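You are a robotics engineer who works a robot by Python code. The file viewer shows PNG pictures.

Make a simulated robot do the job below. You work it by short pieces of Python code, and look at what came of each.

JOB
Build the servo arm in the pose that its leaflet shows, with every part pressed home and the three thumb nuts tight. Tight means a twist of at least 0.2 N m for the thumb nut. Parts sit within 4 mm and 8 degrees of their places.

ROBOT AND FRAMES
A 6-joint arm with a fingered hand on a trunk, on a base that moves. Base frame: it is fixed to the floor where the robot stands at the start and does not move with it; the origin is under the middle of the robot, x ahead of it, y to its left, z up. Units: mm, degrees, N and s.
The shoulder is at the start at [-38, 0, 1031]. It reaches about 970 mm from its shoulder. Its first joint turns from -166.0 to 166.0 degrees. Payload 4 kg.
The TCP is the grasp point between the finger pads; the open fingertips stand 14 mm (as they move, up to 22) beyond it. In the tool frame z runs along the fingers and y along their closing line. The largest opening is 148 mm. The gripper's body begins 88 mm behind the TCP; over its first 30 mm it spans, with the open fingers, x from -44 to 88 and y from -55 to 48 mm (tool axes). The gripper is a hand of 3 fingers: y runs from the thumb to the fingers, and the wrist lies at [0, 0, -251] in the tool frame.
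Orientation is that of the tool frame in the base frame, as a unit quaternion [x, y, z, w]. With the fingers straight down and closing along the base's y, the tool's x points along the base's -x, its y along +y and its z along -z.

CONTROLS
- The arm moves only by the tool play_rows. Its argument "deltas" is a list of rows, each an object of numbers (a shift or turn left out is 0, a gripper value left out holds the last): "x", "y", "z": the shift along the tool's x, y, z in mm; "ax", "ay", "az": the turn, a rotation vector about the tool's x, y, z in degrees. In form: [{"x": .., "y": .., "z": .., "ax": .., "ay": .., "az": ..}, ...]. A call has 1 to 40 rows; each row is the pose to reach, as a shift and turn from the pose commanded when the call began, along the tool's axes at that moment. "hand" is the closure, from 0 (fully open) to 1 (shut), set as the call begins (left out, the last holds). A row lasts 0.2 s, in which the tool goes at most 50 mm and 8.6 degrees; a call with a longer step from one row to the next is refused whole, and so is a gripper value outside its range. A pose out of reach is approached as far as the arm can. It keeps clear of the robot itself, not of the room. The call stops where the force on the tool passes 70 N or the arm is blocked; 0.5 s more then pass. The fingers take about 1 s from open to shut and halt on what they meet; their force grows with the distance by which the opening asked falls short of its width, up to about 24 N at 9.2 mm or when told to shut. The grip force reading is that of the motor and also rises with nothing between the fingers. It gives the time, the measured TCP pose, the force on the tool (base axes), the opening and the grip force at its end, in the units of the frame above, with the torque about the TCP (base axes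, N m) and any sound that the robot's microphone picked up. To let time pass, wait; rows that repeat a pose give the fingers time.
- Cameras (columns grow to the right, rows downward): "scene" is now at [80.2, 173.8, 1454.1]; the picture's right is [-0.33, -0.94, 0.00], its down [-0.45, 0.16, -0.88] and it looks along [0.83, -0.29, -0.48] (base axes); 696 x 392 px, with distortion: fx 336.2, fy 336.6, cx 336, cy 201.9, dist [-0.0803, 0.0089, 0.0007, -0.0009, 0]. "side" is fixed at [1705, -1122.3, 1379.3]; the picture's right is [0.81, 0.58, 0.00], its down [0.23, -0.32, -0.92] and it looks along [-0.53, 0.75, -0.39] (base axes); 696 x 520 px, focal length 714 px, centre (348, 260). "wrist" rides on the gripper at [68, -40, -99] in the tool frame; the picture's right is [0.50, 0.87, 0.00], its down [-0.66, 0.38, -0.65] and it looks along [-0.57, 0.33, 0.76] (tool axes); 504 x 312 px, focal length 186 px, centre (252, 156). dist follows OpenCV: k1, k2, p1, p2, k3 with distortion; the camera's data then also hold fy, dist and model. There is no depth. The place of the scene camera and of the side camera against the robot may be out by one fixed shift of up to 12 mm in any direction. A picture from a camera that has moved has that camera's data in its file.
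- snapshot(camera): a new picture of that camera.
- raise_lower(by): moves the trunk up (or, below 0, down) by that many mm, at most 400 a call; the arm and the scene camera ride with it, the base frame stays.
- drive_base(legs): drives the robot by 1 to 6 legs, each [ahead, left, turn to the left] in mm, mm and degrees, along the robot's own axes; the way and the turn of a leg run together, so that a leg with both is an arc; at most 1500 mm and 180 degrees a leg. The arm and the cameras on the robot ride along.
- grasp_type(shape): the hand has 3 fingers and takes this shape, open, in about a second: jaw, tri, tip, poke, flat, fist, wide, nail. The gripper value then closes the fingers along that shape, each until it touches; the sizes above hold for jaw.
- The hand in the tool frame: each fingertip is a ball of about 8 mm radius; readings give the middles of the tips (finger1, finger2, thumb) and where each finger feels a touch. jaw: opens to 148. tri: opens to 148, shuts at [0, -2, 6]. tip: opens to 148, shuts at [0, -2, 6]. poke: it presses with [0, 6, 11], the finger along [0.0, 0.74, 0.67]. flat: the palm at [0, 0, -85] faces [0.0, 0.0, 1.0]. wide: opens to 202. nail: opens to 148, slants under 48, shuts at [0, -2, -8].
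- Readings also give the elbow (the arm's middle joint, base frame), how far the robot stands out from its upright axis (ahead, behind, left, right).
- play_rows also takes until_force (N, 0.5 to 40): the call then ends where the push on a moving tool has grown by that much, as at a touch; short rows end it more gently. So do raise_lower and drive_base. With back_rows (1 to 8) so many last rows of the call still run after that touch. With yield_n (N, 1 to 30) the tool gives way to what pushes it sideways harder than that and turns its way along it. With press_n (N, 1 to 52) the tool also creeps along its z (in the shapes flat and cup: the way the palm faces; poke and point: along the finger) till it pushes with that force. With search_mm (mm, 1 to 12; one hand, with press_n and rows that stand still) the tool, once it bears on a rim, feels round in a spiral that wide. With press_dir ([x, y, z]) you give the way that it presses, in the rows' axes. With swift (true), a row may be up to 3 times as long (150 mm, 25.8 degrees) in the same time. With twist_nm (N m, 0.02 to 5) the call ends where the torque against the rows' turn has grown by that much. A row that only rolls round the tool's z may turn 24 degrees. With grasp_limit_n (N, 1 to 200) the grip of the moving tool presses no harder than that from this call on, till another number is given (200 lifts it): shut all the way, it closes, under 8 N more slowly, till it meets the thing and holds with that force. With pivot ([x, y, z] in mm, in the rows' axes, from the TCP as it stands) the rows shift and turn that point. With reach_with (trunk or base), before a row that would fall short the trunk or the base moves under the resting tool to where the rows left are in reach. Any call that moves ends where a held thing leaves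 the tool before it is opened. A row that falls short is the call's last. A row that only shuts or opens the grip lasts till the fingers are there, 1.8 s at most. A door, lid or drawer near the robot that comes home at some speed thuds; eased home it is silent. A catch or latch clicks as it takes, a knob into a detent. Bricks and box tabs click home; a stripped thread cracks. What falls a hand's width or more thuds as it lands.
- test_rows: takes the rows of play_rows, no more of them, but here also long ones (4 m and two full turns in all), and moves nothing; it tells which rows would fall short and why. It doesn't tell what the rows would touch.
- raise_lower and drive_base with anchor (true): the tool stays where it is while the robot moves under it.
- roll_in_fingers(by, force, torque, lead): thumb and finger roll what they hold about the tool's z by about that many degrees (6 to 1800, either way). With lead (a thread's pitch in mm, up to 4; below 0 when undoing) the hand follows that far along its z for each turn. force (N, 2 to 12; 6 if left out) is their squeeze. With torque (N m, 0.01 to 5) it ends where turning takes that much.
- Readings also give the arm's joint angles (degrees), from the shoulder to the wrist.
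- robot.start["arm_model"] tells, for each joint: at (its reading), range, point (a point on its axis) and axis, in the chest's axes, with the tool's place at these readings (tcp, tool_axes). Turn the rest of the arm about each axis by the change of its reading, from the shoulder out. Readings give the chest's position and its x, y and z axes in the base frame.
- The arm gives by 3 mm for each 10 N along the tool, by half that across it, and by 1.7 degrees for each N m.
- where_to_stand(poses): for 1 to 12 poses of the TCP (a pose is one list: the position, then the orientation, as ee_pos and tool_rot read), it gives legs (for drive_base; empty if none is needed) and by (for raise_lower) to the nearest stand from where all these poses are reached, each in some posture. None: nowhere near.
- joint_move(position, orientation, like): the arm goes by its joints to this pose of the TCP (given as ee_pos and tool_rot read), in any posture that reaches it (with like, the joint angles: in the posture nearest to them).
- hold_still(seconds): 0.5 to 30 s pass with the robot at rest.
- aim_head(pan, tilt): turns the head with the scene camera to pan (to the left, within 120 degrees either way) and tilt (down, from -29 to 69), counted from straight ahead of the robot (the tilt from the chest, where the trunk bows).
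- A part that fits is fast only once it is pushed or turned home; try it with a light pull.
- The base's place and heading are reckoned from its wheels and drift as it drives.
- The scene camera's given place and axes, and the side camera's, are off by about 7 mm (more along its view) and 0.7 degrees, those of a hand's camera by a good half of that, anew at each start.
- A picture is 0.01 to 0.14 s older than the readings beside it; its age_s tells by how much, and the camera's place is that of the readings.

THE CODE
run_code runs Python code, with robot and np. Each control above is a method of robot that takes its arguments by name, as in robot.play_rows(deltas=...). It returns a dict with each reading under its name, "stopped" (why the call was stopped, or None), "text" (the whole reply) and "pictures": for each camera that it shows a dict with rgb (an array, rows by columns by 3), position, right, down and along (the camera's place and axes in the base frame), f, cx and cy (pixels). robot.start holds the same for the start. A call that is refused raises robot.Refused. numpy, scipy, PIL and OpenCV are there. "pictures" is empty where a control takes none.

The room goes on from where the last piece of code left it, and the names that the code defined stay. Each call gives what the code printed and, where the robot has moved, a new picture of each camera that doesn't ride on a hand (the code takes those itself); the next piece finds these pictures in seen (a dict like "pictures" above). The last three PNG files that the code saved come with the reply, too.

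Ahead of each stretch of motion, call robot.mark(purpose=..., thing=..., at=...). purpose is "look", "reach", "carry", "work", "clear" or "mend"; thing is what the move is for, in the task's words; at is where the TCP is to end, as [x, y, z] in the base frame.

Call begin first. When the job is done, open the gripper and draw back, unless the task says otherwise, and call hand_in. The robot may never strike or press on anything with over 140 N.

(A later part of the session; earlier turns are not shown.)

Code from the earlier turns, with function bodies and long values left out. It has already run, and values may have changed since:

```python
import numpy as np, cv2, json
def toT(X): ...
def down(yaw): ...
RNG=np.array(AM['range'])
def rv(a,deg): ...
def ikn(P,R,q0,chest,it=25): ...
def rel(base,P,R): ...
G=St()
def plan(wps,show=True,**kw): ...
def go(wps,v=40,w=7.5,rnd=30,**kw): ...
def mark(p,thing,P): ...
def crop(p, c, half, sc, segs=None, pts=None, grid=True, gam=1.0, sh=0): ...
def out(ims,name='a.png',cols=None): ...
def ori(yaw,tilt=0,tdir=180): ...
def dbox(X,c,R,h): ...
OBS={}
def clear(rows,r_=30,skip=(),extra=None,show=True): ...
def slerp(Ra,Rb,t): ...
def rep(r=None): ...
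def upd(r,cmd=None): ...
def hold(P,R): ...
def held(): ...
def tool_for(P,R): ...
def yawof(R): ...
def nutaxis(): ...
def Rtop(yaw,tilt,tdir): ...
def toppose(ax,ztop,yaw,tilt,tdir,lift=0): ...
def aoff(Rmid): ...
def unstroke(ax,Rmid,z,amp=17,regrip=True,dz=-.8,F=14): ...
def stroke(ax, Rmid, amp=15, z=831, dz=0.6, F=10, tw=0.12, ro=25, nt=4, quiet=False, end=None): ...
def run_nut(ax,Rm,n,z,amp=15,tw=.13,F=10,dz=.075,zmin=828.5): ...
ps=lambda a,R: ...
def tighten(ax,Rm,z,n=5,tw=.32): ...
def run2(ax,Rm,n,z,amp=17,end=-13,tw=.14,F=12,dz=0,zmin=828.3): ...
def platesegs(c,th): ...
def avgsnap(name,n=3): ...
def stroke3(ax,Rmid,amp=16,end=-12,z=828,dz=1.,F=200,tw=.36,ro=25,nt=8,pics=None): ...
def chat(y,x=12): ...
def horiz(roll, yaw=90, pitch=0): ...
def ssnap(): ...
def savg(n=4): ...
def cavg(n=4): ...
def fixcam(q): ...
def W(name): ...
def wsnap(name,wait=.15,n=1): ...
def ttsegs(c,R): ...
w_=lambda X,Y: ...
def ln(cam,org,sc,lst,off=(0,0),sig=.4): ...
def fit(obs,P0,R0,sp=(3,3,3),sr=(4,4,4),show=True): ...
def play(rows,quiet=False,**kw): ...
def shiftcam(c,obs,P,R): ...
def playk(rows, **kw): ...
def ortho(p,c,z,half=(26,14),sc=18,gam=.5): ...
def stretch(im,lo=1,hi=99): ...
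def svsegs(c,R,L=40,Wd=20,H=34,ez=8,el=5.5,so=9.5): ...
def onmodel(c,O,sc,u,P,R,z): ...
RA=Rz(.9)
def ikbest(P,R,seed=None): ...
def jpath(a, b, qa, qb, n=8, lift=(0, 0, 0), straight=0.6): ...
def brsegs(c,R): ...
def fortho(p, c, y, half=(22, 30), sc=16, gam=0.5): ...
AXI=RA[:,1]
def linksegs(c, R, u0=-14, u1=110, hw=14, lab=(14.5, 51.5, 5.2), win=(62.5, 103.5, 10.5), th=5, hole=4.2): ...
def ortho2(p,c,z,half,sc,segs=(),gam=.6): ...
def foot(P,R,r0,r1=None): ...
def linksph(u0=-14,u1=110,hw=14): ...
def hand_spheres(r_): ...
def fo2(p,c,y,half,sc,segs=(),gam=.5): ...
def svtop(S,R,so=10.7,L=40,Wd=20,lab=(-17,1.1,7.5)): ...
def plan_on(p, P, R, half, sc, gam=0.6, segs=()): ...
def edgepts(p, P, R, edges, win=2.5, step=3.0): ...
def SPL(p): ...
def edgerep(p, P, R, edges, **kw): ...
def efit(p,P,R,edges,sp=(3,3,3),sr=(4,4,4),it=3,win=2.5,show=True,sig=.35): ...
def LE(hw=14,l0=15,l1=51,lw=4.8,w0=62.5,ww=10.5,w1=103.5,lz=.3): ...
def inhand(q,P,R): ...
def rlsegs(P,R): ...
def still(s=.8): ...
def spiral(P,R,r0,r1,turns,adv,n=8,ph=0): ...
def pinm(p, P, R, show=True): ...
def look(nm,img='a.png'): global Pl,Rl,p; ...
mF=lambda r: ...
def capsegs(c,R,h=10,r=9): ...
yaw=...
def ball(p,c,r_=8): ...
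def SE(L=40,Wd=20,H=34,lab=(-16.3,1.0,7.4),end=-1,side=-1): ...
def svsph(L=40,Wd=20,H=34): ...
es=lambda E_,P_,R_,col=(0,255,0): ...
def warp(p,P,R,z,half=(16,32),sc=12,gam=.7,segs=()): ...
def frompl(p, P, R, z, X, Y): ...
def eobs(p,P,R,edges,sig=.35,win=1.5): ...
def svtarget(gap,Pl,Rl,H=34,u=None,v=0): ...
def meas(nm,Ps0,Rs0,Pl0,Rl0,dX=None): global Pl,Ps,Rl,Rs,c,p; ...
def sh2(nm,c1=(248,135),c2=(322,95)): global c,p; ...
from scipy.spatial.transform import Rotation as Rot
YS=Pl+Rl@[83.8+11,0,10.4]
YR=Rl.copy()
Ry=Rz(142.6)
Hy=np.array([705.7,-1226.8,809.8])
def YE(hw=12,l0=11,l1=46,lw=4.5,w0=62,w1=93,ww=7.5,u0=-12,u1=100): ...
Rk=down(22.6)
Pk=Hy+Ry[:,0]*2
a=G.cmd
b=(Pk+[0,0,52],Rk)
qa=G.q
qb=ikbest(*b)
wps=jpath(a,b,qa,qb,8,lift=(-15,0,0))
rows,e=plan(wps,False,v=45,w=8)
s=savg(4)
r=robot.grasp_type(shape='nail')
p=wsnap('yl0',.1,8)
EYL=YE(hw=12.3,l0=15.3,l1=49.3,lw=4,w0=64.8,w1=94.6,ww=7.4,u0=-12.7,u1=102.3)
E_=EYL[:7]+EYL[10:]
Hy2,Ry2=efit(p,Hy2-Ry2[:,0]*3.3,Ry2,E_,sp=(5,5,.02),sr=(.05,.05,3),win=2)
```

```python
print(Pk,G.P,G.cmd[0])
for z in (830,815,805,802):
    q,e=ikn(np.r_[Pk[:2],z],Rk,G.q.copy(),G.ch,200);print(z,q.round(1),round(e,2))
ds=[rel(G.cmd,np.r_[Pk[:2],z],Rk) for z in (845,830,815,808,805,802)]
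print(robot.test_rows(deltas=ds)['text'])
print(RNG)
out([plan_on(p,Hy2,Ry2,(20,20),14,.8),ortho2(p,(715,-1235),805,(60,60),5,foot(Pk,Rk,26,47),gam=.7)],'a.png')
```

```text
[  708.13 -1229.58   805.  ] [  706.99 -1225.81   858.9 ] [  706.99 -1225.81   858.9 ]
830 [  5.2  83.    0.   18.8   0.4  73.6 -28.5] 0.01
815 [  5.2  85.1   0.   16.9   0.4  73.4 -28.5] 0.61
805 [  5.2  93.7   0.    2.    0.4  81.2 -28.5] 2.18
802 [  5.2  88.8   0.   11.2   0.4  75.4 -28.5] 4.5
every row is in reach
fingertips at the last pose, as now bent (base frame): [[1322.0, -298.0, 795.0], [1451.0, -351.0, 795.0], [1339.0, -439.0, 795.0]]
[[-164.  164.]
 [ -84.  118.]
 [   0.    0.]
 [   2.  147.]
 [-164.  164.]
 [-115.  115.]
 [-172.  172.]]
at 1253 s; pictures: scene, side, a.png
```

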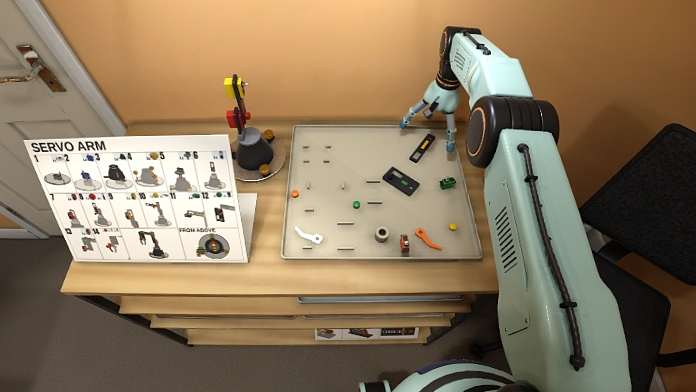

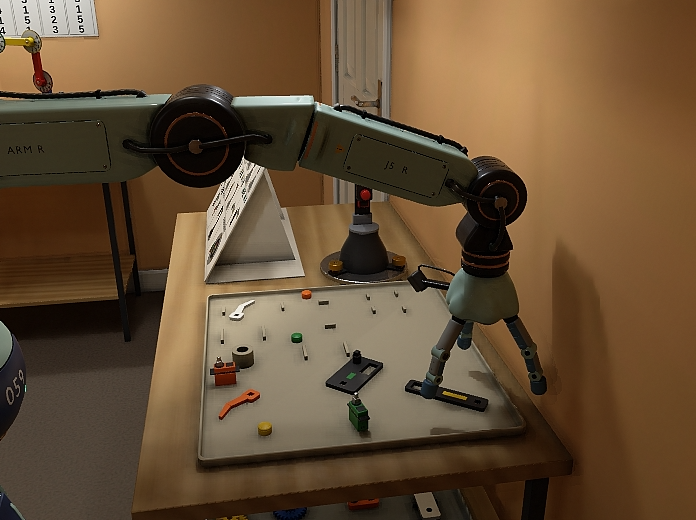

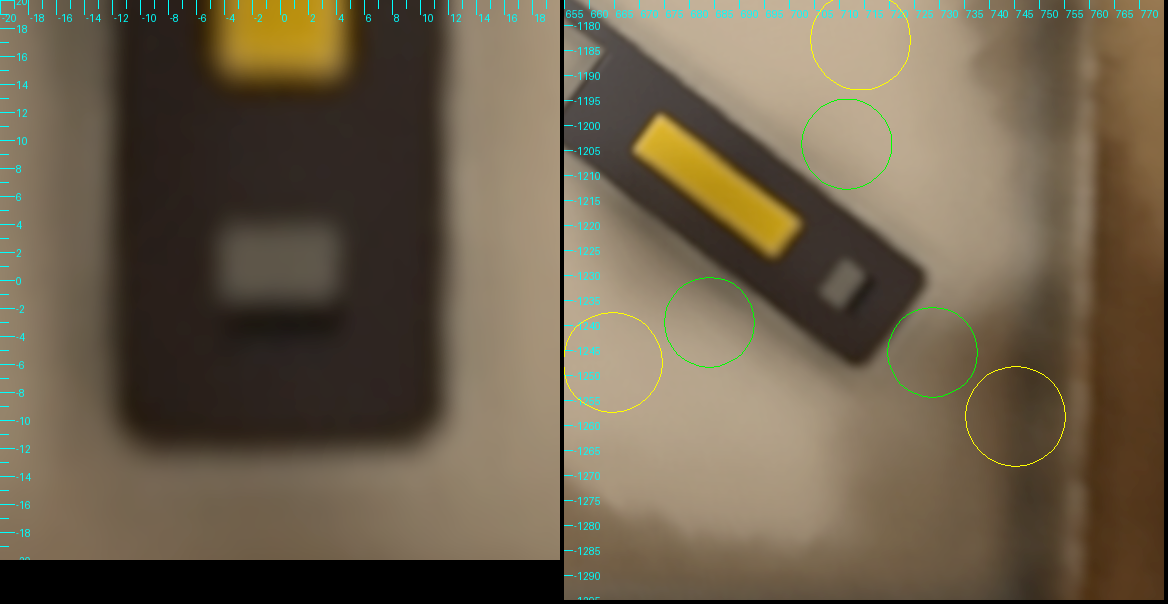

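```python
Rk=ori(yaw-120,1.5,174);print(ikbest(Pk,Rk).round())
Pk2=Pk+[-.8,0,0]
r=go([(Pk2+[0,0,42],Rk),(Pk2+[0,0,25],Rk),(Pk2+[0,0,11],Rk)],v=7,rnd=6,hand=1-37/148);print(r['fingertips'])
p=wsnap('yl1',.1,8)
Hy3,Ry3=efit(p,Hy2,Ry2,EYL[:4]+[((20,-12.3,0),(60,-12.3,0),'s-'),((20,12.3,0),(60,12.3,0),'s+')],sp=(5,5,.02),sr=(.05,.05,3),win=3)
T_=[Ry3.T@(G.P+G.R@t-Hy3) for t in np.array(r['fingertips'])];print(np.round(T_,1),'TCP',(Ry3.T@(G.P-Hy3)).round(1))
out([crop(p,(252,130),(90,90),5,gam=.7)],'a.png')
```

```text
[  5.  82.   0.  25.   0.  67. -29.]
t=1254.7 P=[  705.2 -1230.7   814.6] err=[-2.1 -1.1 -1.4] [ 0.1 -0.1 -0.3] F=[-0.  -0.1  0.3] Tq=[0.   0.   0.01] open=46.7 gf=0.0 q=[  5.  79.  30.   0.  65. -29.]
[[24.0, 14.2, -7.9], [-22.3, 14.6, -8.1], [0.0, -28.3, -7.9]]
efit P [  707.44 -1231.49   809.8 ] d [-2.03 -0.88 -0.    0.    0.   -0.13] +- [0.1  0.1  0.02 0.05 0.05 0.13] rms 0.2 85
[[ 16.1 -23.5  12.8]
 [-24.1  -0.6  13.5]
 [ 16.7  25.3  12. ]] TCP [2.3 0.7 4.8]
crop origin 162 40 sc 5
at 1255 s; pictures: scene, side, a.png
```

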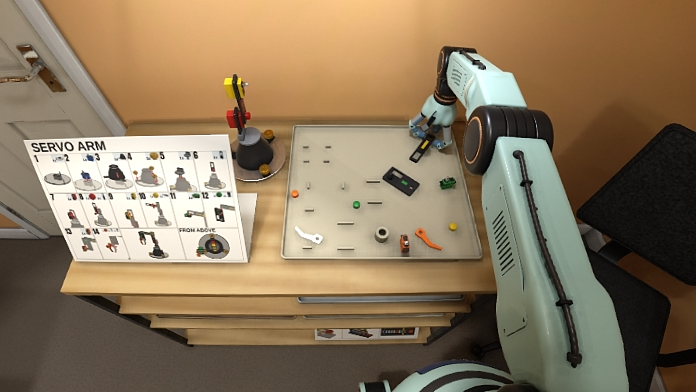

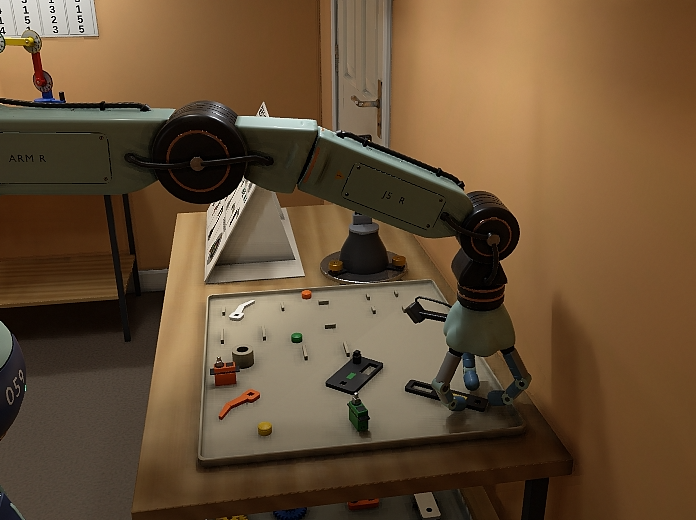

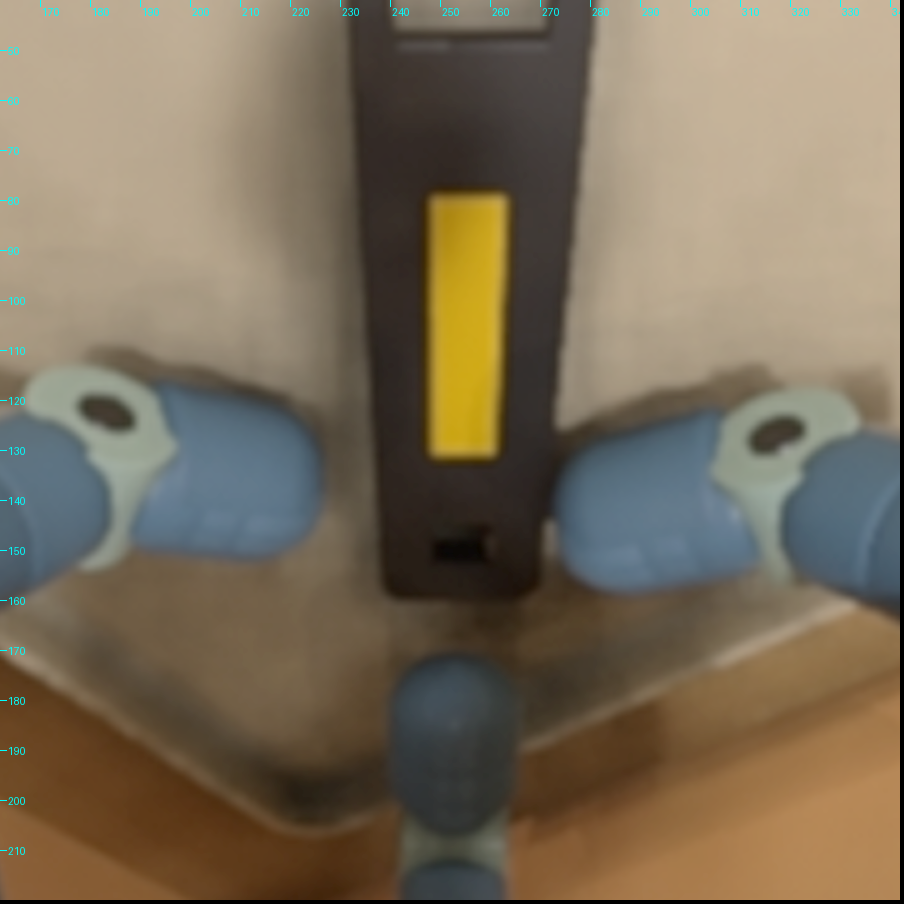

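```python
t_=robot.test_rows(deltas=[{'x':0}])
print(t_['text'])
import re,json
tips=np.array(json.loads(re.search(r'\[\[.*\]\]',t_['text']).group(0)));print(np.round([G.R.T@(toT(x)-G.P) for x in tips],1))
p=wsnap('yl1',.1,8)
sg=[ball(p,p['P']+p['R']@t) for t in np.array(r['fingertips'])]+[(ball(p,toT(x)),(255,0,0)) for x in tips]
out([crop(p,(252,140),(90,70),6,segs=sg,gam=.7)],'a.png')
```

```text
every row is in reach
fingertips at the last pose, as now bent (base frame): [[1356.0, -346.0, 825.0], [1392.0, -360.0, 826.0], [1360.0, -389.0, 820.0]]
[[ 20.6  11.6 -10.4]
 [-18.   12.5 -10.9]
 [  0.5 -26.7  -6.1]]
crop origin 162 70 sc 6
at 1255 s; pictures: scene, side, a.png
```

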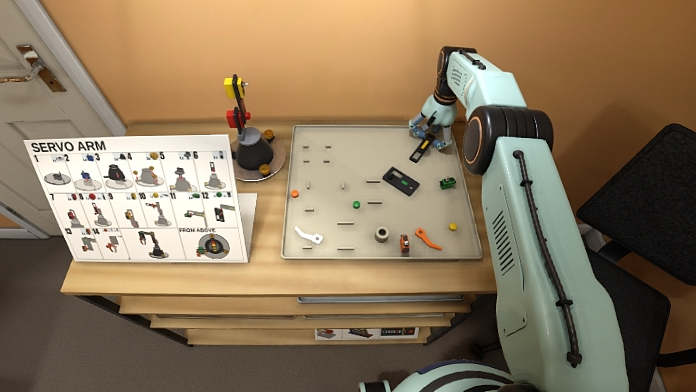

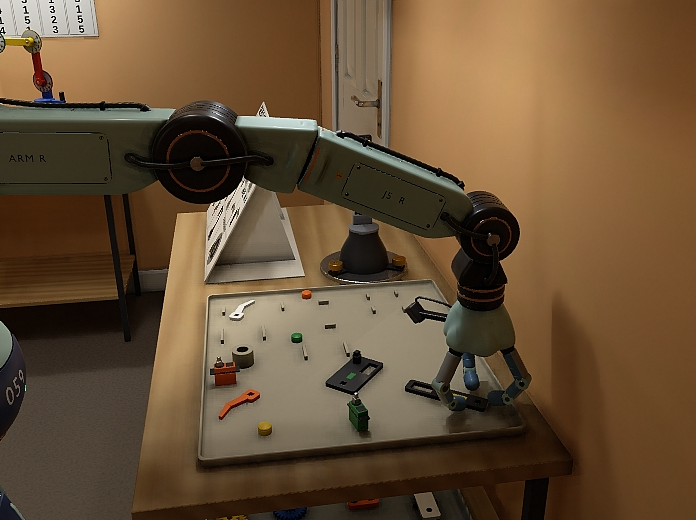

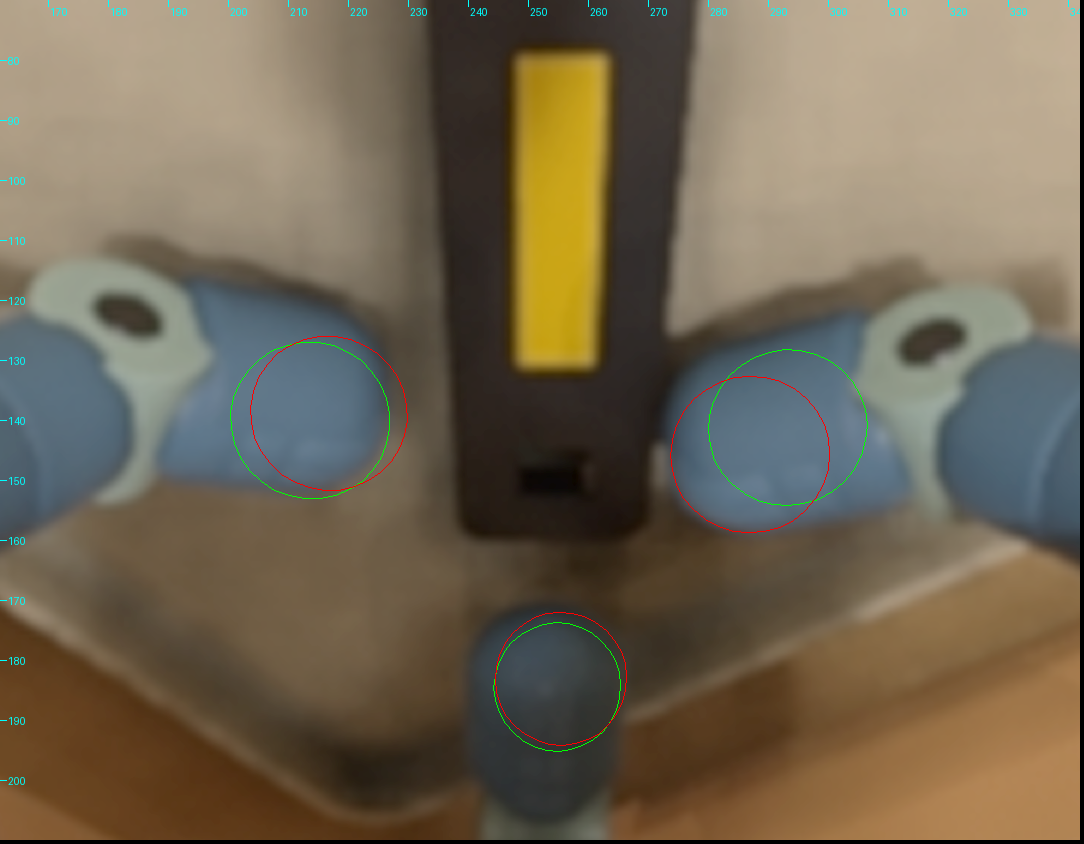

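```python
P,R=G.cmd;P=P+Ry3[:,0]*1.2-Ry3[:,1]*.6
r=playk([(P,R),(P-[0,0,1],R),(P-[0,0,2.5],R)],hand=1-41/148);print(r['fingertips'])
P=G.cmd[0]
r=playk([(P-[0,0,d],R) for d in np.arange(1.2,11,1.2)],until_force=2.5);print(r['fingertips'])
p=wsnap('yl2',.1,6)
Hy4,Ry4=efit(p,Hy3,Ry3,EYL[:4]+[((25,-12.3,0),(55,-12.3,0),'s-'),((25,12.3,0),(55,12.3,0),'s+')],sp=(5,5,.02),sr=(.05,.05,3),win=3)
print('TCP',(Ry4.T@(G.P-Hy4)).round(1))
s=savg(4)
out([crop(p,(252,130),(90,70),5,gam=.7),crop(s,(485,400),(45,32),10,gam=.7)],'a.png')
```

```text
t=1255.8 P=[  704.9 -1227.8   812.5] err=[0.2 1.7 0.4] [ 0. -0. -0.] F=[0.1 0.5 0.7] Tq=[ 0.01 -0.01  0.  ] open=39.6 gf=0.0 q=[  5.  79.  30.   0.  65. -28.]
[[24.0, 14.2, -7.9], [-23.2, 14.2, -9.2], [0.2, -28.6, -7.8]]
t=1258.3 P=[  704.9 -1229.    804. ] err=[0. 0. 0.] [0. 0. 0.] F=[0.1 0.3 0.5] Tq=[-0.02  0.02 -0.01] open=40.8 gf=0.1 q=[  5.  80.  29.   0.  64. -28.] | touch: [-, -, [-0.3, -28.2, 0.4]] | stopped in row 9: the force on the tool changed by as much as was asked; the commanded pose now lies on the row's line, as far along as the tool got
[[24.0, 14.2, -7.9], [-23.2, 14.2, -9.2], [0.2, -28.6, -7.8]]
efit P [  708.2  -1230.77   809.8 ] d [ 0.75  0.72 -0.   -0.    0.    0.28] +- [0.11 0.11 0.02 0.05 0.05 0.15] rms 0.31 75
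TCP [ 3.7  0.6 -5.8]
crop origin 162 60 sc 5
crop origin 440 368 sc 10
at 1258 s; pictures: scene, side, a.png
```

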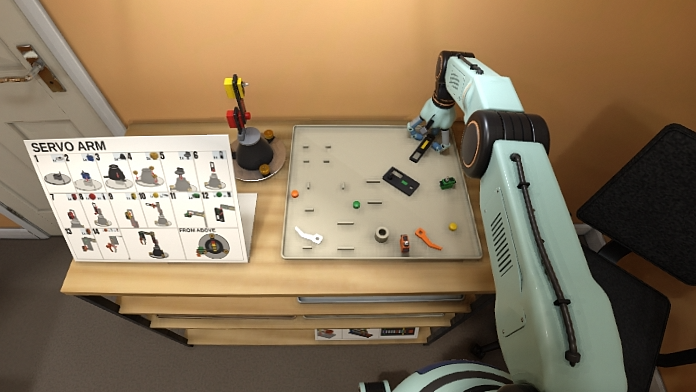

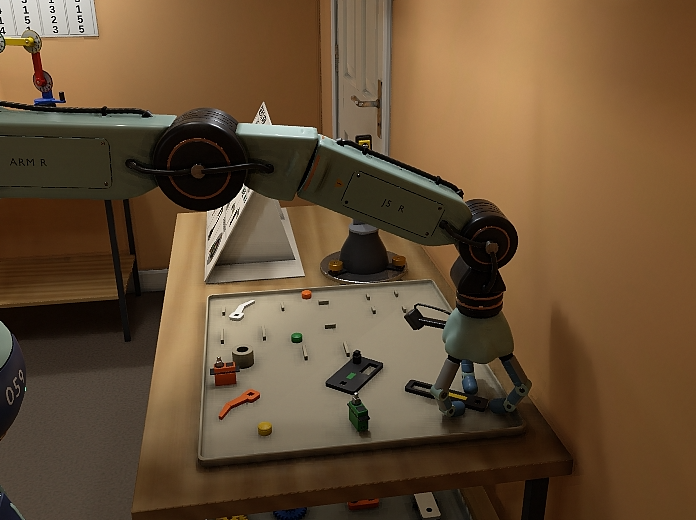

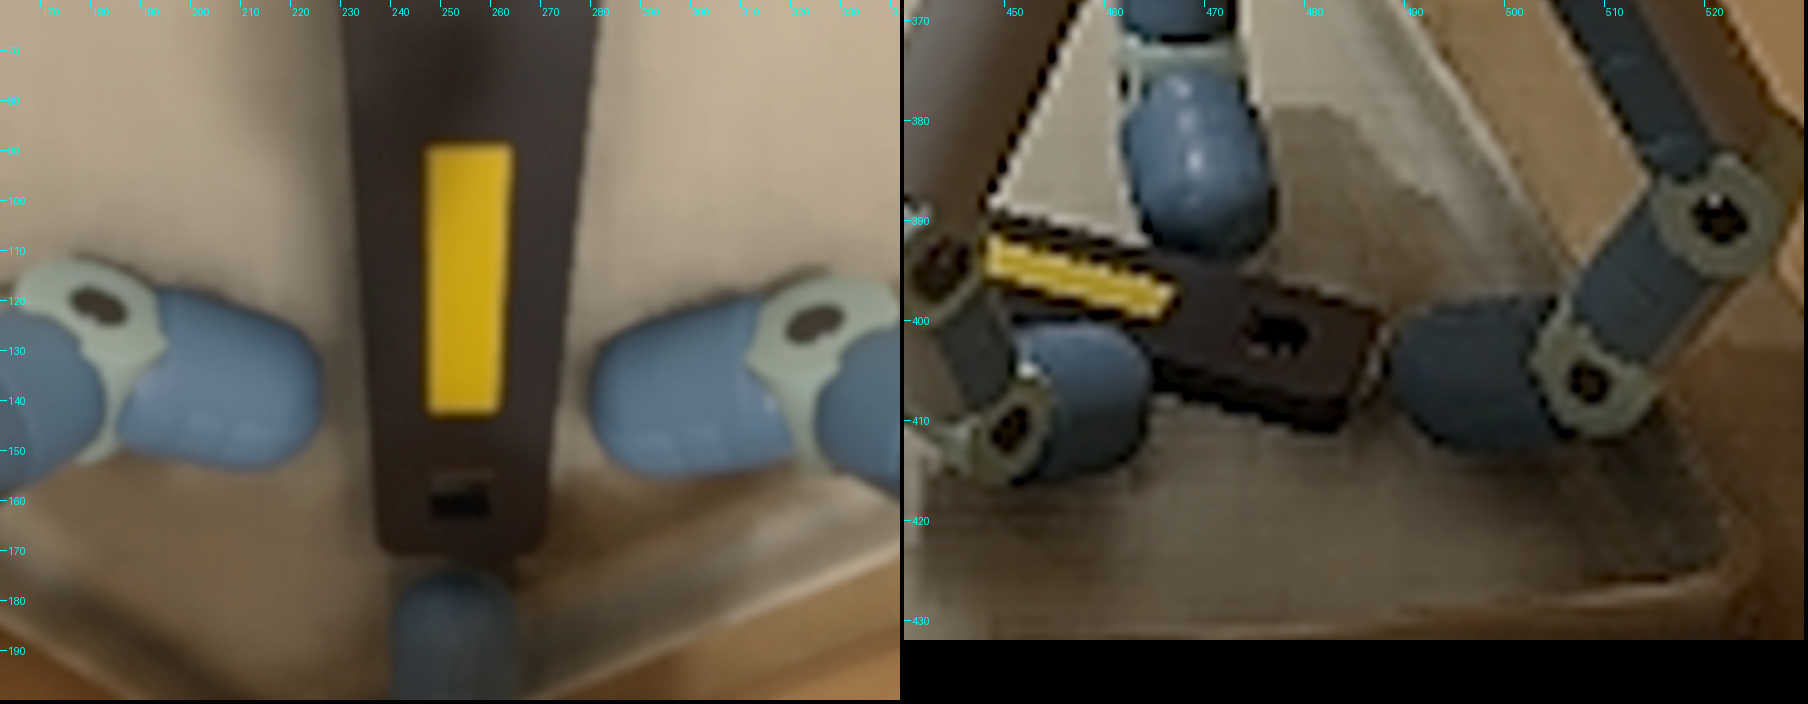

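```python
P,R=G.cmd
R1=ori(yaw-120,.7,174)
r=play([(P,slerp(R,R1,.5)),(P,R1),(P,R1)],press_n=3)
r=play([G.cmd]*2,hand=1.0,grasp_limit_n=6,press_n=3);print(r['fingertips'])
p=wsnap('yl3',.1,8)
EYH=EYL[:4]+[((25,-12.3,0),(70,-12.3,0),'s-'),((25,12.3,0),(70,12.3,0),'s+'),((64.7,-5,0),(64.7,5,0),'w0')]
Hy5,Ry5=efit(p,Hy4,Ry4,EYH[:6],sp=(3,3,1),sr=(2,2,3),win=4);edgerep(p,Hy5,Ry5,EYH)
print('TCP',(Ry5.T@(G.P-Hy5)).round(1),'rot',np.degrees(Rot.from_matrix(Ry5@Ry4.T).as_rotvec()).round(1))
s=savg(4)
out([crop(p,(252,110),(90,90),4,gam=.7),crop(s,(455,400),(60,32),8,gam=.7)],'a.png')
```

```text
t=1259.2 P=[  704.4 -1229.1   803.6] err=[0. 0. 0.] [0. 0. 0.] F=[0.1 0.2 1.4] Tq=[-0.02  0.05 -0.02] open=41.3 gf=0.1 q=[  5.  82.  27.   0.  66. -28.] | touch: [-, -, [0.0, -28.0, 0.8]]
t=1260.5 P=[  704.2 -1228.    802.7] err=[0. 0. 0.] [0. 0. 0.] F=[ 1.2 -0.1  2. ] Tq=[ 0.04 -0.01  0.04] open=28.7 gf=5.7 q=[  5.  83.  24.   0.  68. -29.] | mean force: [-0.13, 0.31, 2.88] | touch: [[15.8, 5.0, -2.1], [-12.2, 7.1, -7.2], [4.1, -17.8, -2.1]]
[[17.8, 11.1, -9.3], [-17.7, 10.4, -9.2], [-0.2, -23.6, -9.1]]
efit P [  707.96 -1231.88   809.24] d [-0.24 -1.11 -0.56 -0.83  0.93  0.32] +- [0.16 0.13 0.62 1.09 0.97 0.1 ] rms 0.22 93
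lab+ 3.92(0.10,16) | lab- -3.94(0.09,16) | lab1 48.72(0.58,2) | s- -12.34(0.09,29) | s+ 12.30(0.07,28) | w0 64.41(0.44,7)
TCP [ 5.3 -1.  -6.5] rot [-0.8  0.9  0.3]
crop origin 162 20 sc 4
crop origin 395 368 sc 8
at 1261 s; pictures: scene, side, a.png
```

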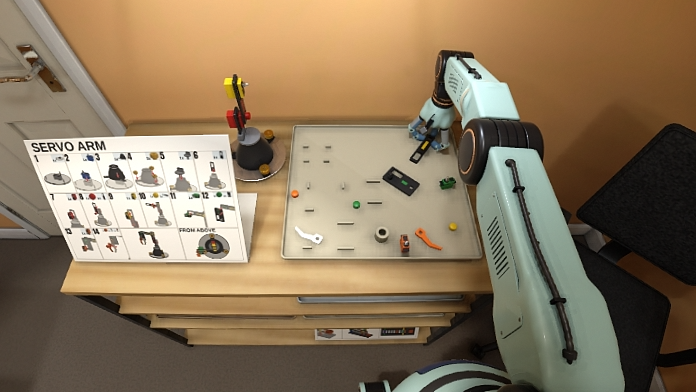

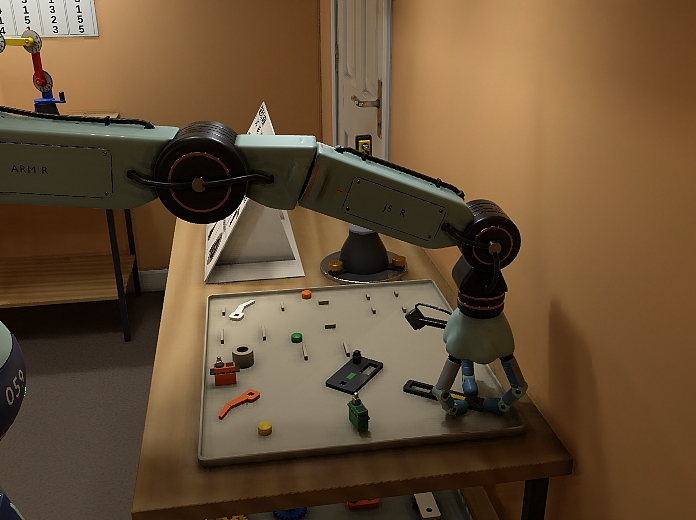

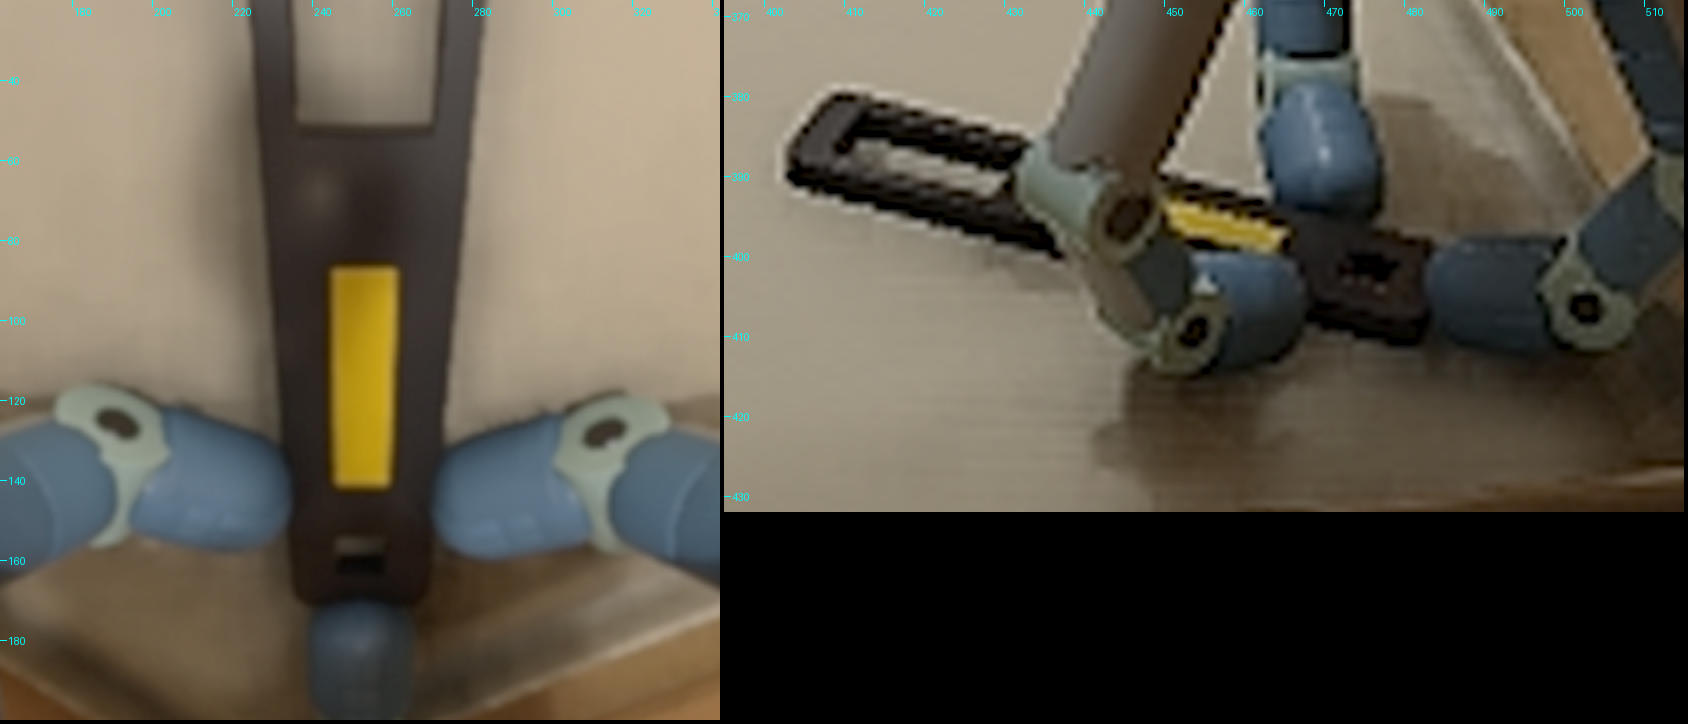

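```python
hold(Hy5,Ry5)
Rt=rv([0,1,0],-1.7)@RA@np.array([[-1,0,0],[0,0,-1],[0,-1,0.]]).T;print(Rt,np.linalg.det(Rt))
mark('carry','yellow link',tool_for(YS+Rt[:,2]*7,Rt)[0])
P,R=G.P.copy(),G.cmd[1]
r=play([(P+[0,0,d]+np.array([-1,.3,0])*max(0,d-30)*.5,R) for d in (3,8,15,23,33,46,60,70,75)])
print(r['fingertips'])
p=wsnap('yl4',.1,8)
Hh,Rh=efit(p,*held(),EYH,sp=(2,2,1),sr=(3,3,3),win=3);edgerep(p,Hh,Rh,EYH)
print('TCP',(Rh.T@(G.P-Hh)).round(1),'rot in link axes',np.degrees(Rot.from_matrix(held()[1].T@Rh).as_rotvec()).round(1))
s=savg(4)
out([crop(p,(252,100),(90,100),4,gam=.7),crop(s,Hh+Rh[:,0]*30,(60,32),8,gam=.7,segs=linksegs(Hh,Rh,u0=-12.5,u1=102,hw=12,lab=(15,49,4),win=(64.5,94.5,7.5)))],'a.png')
```

```text
[[-1.    0.03  0.02]
 [-0.02  0.   -1.  ]
 [-0.03 -1.    0.  ]] 0.9999999999999999
t=1262.6 P=[  682.5 -1220.7   878.5] err=[0.8 0.6 0.8] [-0.1 -0.3 -0.1] F=[-0.1  0.7  0.2] Tq=[ 0.02 -0.02  0.01] open=27.8 gf=6.2 q=[  5.  65.  48.   0.  61. -28.] | touch: [[15.4, 3.9, -3.4], [-11.9, 6.7, -6.4], [4.4, -19.0, -2.1]]
[[18.0, 9.2, -8.8], [-16.5, 9.2, -9.1], [0.4, -22.7, -8.5]]
efit P [  686.81 -1224.96   885.03] d [ 0.64 -0.41 -0.04 -2.09 -0.89  1.13] +- [0.09 0.08 0.51 1.18 0.99 0.12] rms 0.24 100
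lab+ 3.97(0.32,16) | lab- -3.94(0.08,16) | lab0 13.95(0.00,1) | lab1 48.61(0.12,3) | s- -12.30(0.08,29) | s+ 12.30(0.07,28) | w0 64.66(0.75,7)
TCP [ 6.3 -1.2 -6.3] rot in link axes [1.1 2.  1.1]
crop origin 162 0 sc 4
crop origin 382 318 sc 8
at 1263 s; pictures: scene, side, a.png
```

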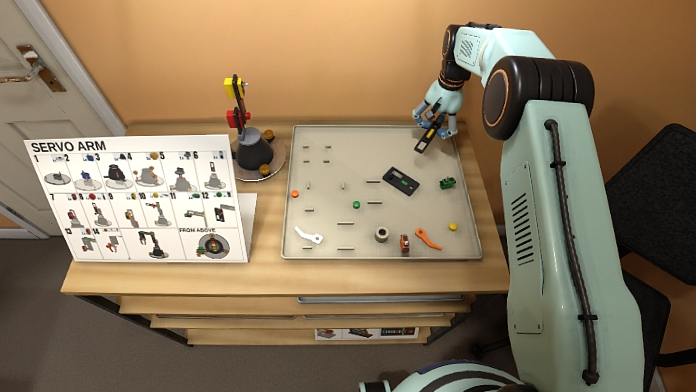

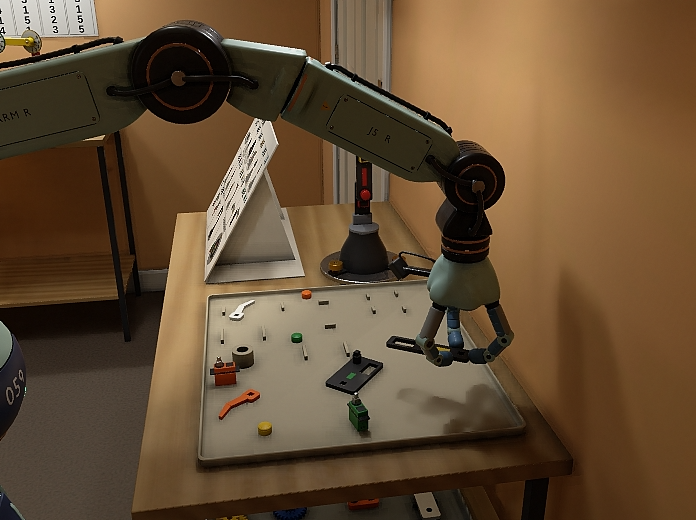

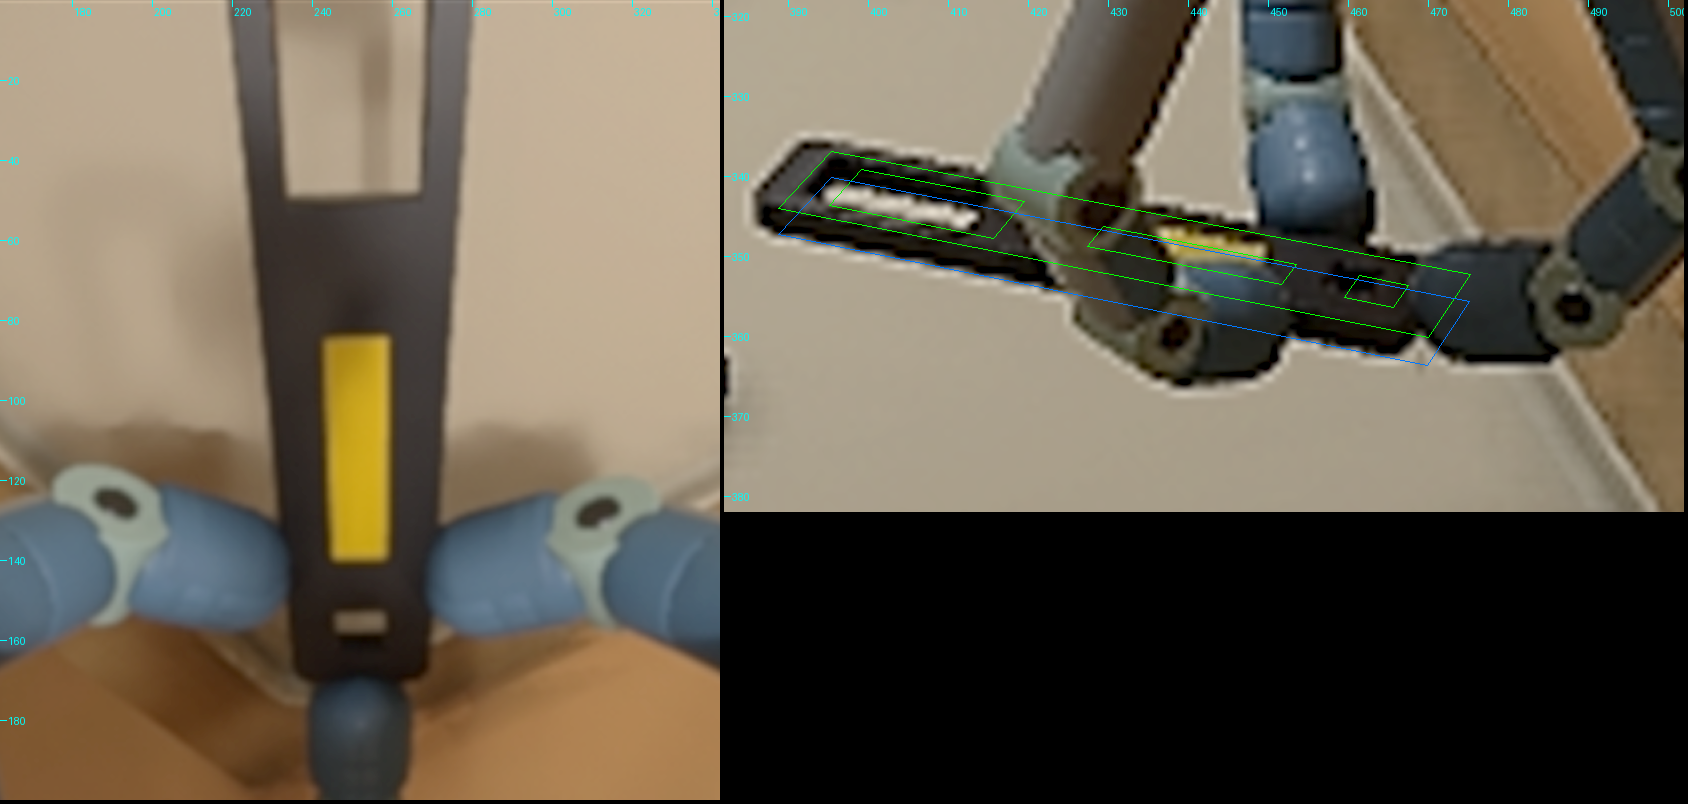

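```python
EYH=[((17.5,3.95,.6),(47,3.95,.6),'lab+'),((17.5,-3.95,.6),(47,-3.95,.6),'lab-'),((15.5,-2.8,.6),(15.5,2.8,.6),'lab0'),((15.5,-1.5,.6),(15.5,1.5,.6),'lab0'),((49.2,-2.8,.6),(49.2,2.8,.6),'lab1'),((25,-12.3,0),(80,-12.3,0),'s-'),((25,12.3,0),(80,12.3,0),'s+'),((64.7,-5,-5),(64.7,5,-5),'w0b'),((68,7.4,-5),(82,7.4,-5),'w+b'),((68,-7.4,-5),(82,-7.4,-5),'w-b')]
for nm in ('yl2','yl3','yl4'):
    q=W(nm);P0_,R0_=(Hy4,Ry4) if nm=='yl2' else (q['P']+q['R']@G.hP,q['R']@G.hR)
    if nm!='yl2':P0_=P0_+R0_[:,0]*2
    Hh,Rh=efit(q,P0_,R0_,EYH,sp=(2,2,.02 if nm=='yl2' else 1),sr=(.05,.05,3) if nm=='yl2' else (3,3,3),win=3);edgerep(q,Hh,Rh,EYH)
    print(nm,'TCP',(Rh.T@(q['P']-Hh)).round(1),'rot in link axes',np.degrees(Rot.from_matrix(R0_.T@Rh).as_rotvec()).round(1))
out([plan_on(p,Hh+Rh[:,0]*35,Rh,(16,52),9,.8)],'a.png')
```

```text
efit P [  708.22 -1230.86   809.8 ] d [ 0.02 -0.09 -0.    0.02  0.03 -0.1 ] +- [0.06 0.06 0.02 0.05 0.06 0.06] rms 0.32 153
lab+ 3.81(0.05,16) | lab- -3.95(0.08,16) | lab0 16.29(0.00,3) | lab0 16.29(0.00,2) | lab1 49.28(0.06,4) | s- -12.30(0.07,39) | s+ 12.30(0.08,39) | w0b 64.61(0.03,8) | w+b 7.65(0.06,13) | w-b -7.62(0.05,13)
yl2 TCP [ 3.7  0.5 -5.8] rot in link axes [ 0.  -0.  -0.1]
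efit P [  705.73 -1230.2    808.01] d [-0.63  0.47 -1.24  1.37  0.68 -0.01] +- [0.07 0.06 0.25 0.61 0.51 0.06] rms 0.25 157
lab+ 3.92(0.07,16) | lab- -3.98(0.08,16) | lab0 15.58(0.04,3) | lab0 15.58(0.00,2) | lab1 49.43(0.03,4) | s- -12.30(0.08,40) | s+ 12.30(0.09,40) | w0b 64.62(0.02,8) | w+b 7.57(0.06,14) | w-b -7.59(0.06,14)
yl3 TCP [ 2.4 -0.9 -5.4] rot in link axes [-0.7 -1.4  0. ]
efit P [  684.6  -1223.38   884.11] d [ 0.02 -0.04 -0.96 -0.45 -0.63  1.14] +- [1.62 1.18 0.54 0.8  0.7  0.08] rms 0.29 136
lab+ 3.95(0.07,16) | lab- -3.98(0.05,16) | lab0 17.20(0.04,3) | lab0 17.20(0.00,2) | s- -12.24(0.08,39) | s+ 12.25(0.07,39) | w+b 7.63(0.04,13) | w-b -7.68(0.06,13)
yl4 TCP [ 3.4 -1.1 -5.5] rot in link axes [-0.   0.8  1.1]
at 1263 s; pictures: a.png
```

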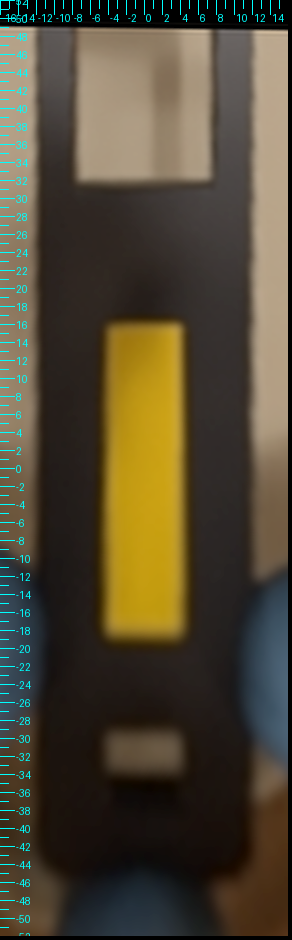

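```python
Hh,Rh=efit(p,Hh+Rh[:,0]*1.7,Rh,EYH,sp=(2,2,1),sr=(3,3,3),win=2);edgerep(p,Hh,Rh,EYH);hold(Hh,Rh);print('TCP',(Rh.T@(G.P-Hh)).round(1),G.hP.round(1))
r=robot.drive_base(legs=[[0,190,0]]);upd(r);rep();print(G.ch[1],[l for l in r['text'].split('\n') if l.startswith('robot x')])
# the base's place against the fixed things, from the scene picture
c=cavg(6);out([crop(c,(325,95),(22,28),12)],'b.png')
Tpre=tool_for(YS+Rt[:,2]*(15.5+5+14),Rt)
a=G.cmd;b=(Tpre[0]-AXI*45,Tpre[1])
qa=G.q;qb=ikbest(*b);print(qb.round(),Tpre[0])
wps=jpath(a,b,qa,qb,8,lift=(0,0,10))+[Tpre]
OBS.pop('ysv',None)
OBS['ys']=lambda X:dbox(X,np.array([652,-725,1044.]),RA,np.array([10,17,20.]))
rows,e=plan(wps,False,v=35,w=7,rnd=20);clear(rows,21,extra=linksph(-12,102,12));print(len(rows),e)
```

```text
efit P [  683.32 -1222.46   883.89] d [ 0.09 -0.08 -0.2   0.03  0.09 -0.01] +- [0.06 0.06 0.25 0.72 0.58 0.08] rms 0.29 155
lab+ 3.95(0.07,16) | lab- -4.00(0.05,16) | lab0 15.50(0.04,3) | lab0 15.50(0.00,2) | lab1 49.43(0.04,4) | s- -12.26(0.08,40) | s+ 12.30(0.07,40) | w0b 64.66(0.04,8) | w+b 7.65(0.04,13) | w-b -7.68(0.06,13)
TCP [ 1.8 -1.1 -5.3] [-2.   0.2 -5.4]
t=1265.0 P=[  685.  -1031.2   877.3] err=[0. 0. 0.] [0. 0. 0.] F=[0.3 0.3 0.3] Tq=[ 0.01 -0.05 -0.01] open=27.2 gf=5.7 q=[  5.  65.  48.   0.  61. -28.] | touch: [[16.5, 4.3, -3.0], [-12.8, 5.6, -5.7], [5.2, -17.7, -1.7]]
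[ -32.97 -961.86 1166.4 ] ['robot x, y, heading: [684.9, -671.7, 44.5]']
crop origin 303 67 sc 12
[  8.  69.   0.  54.  86.  99. -99.] [ 650.47 -771.05 1056.32]
n 18 maxerr 0.02 qmin [   4.   66.   37.    4.   64. -100.] qmax [  9.  70.  57.  88.  98. -31.] end [   4.   68.   57.   88.   96. -100.] maxstep [2. 1. 3. 6. 6. 6.]
{'wall': (57.3, 5, 'arm2'), 'leaflet': (51.8, 17, 51), 'br': (55.4, 17, 28), 'rl': (37.8, 17, 39), 'ys': (27.9, 17, 41)}
18 0.016131595984936232
at 1265 s; pictures: scene, side, b.png
```

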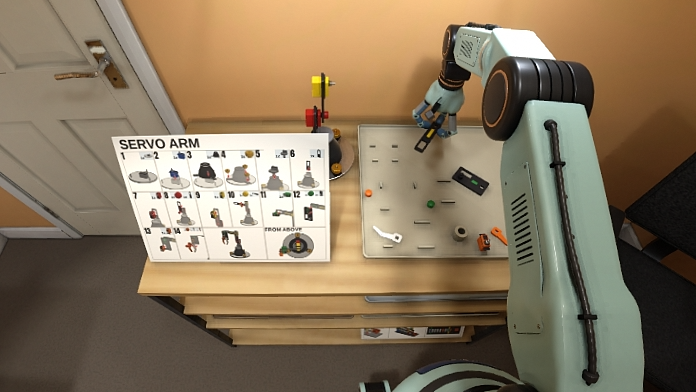

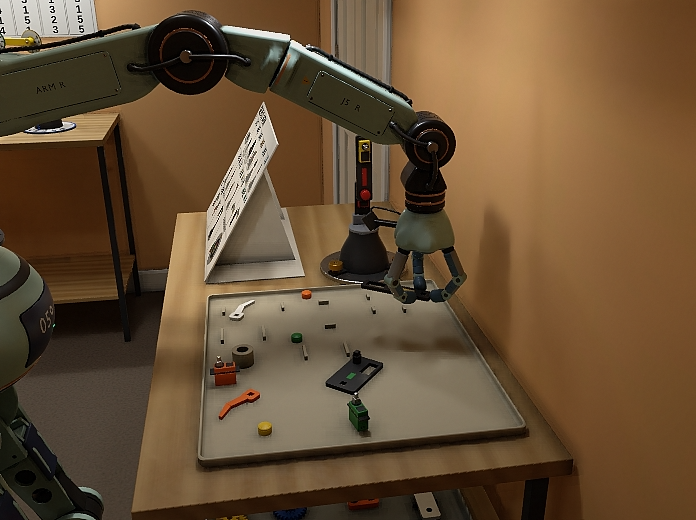

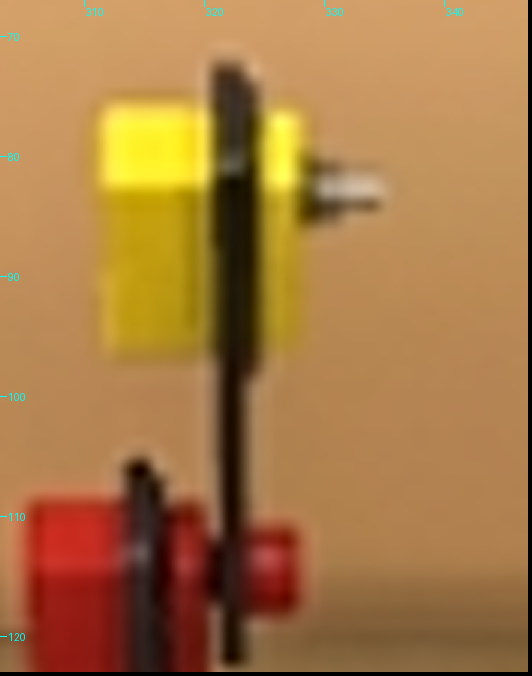

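```python
Tpre=tool_for(YS+Rt[:,2]*(15.5+5+8),Rt);b=(Tpre[0]-AXI*45,Tpre[1])
wps=jpath(a,b,qa,ikbest(*b),8,lift=(0,0,10))+[Tpre]
r=go(wps,v=32,w=7,rnd=20);print(r['fingertips'])
p=wsnap('yl5',.2,10);c=cavg(6)
Hh,Rh=efit(p,*held(),EYH,sp=(2,2,1),sr=(3,3,3),win=3.5);edgerep(p,Hh,Rh,EYH);print('TCP',(Rh.T@(G.P-Hh)).round(1),'vs target',np.degrees(Rot.from_matrix(Rh@Rt.T).as_rotvec()).round(1))
Ps=YS-YR[:,0]*11
out([crop(p,(252,120),(110,100),4.5,segs=svsegs(Ps,YR,so=11)+[(x[0] if isinstance(x,tuple) else x,(255,0,255)) for x in rlsegs(YS-YR@[94.8,0,10.4],YR)],gam=.6),crop(c,(335,88),(25,25),14,gam=.7)],'a.png')
```

```text
t=1269.1 P=[ 650.2 -763.5 1057.5] err=[-0.2  1.6  1.2] [-0.1 -0.1  0.1] F=[ 0.8 -0.5 -1. ] Tq=[-0.   -0.01  0.03] open=27.2 gf=3.1 q=[   4.   68.   57.   88.   95. -100.] | touch: [[15.2, 3.4, -2.8], -, [4.3, -18.5, -1.3]]
[[18.0, 9.2, -8.8], [-16.9, 9.1, -9.1], [-0.5, -23.1, -8.2]]
efit P [ 651.41 -767.92 1056.44] d [-0.68  0.87 -0.07 -6.1   0.77  6.3 ] +- [0.07 0.26 0.06 0.66 0.06 0.26] rms 0.24 143
lab+ 4.06(0.06,16) | lab- -3.89(0.12,15) | lab0 15.50(0.20,3) | lab0 15.50(0.17,2) | lab1 49.20(0.13,4) | s- -12.30(0.06,40) | s+ 12.25(0.15,41) | w0b 64.74(0.09,8) | w+b 7.46(0.08,14) | w-b -8.24(0.08,13)
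TCP [ 0.7 -1.5 -4.4] vs target [-6.2  0.7  6.4]
crop origin 142 20 sc 4.5
crop origin 310 63 sc 14
at 1269 s; pictures: scene, side, a.png
```

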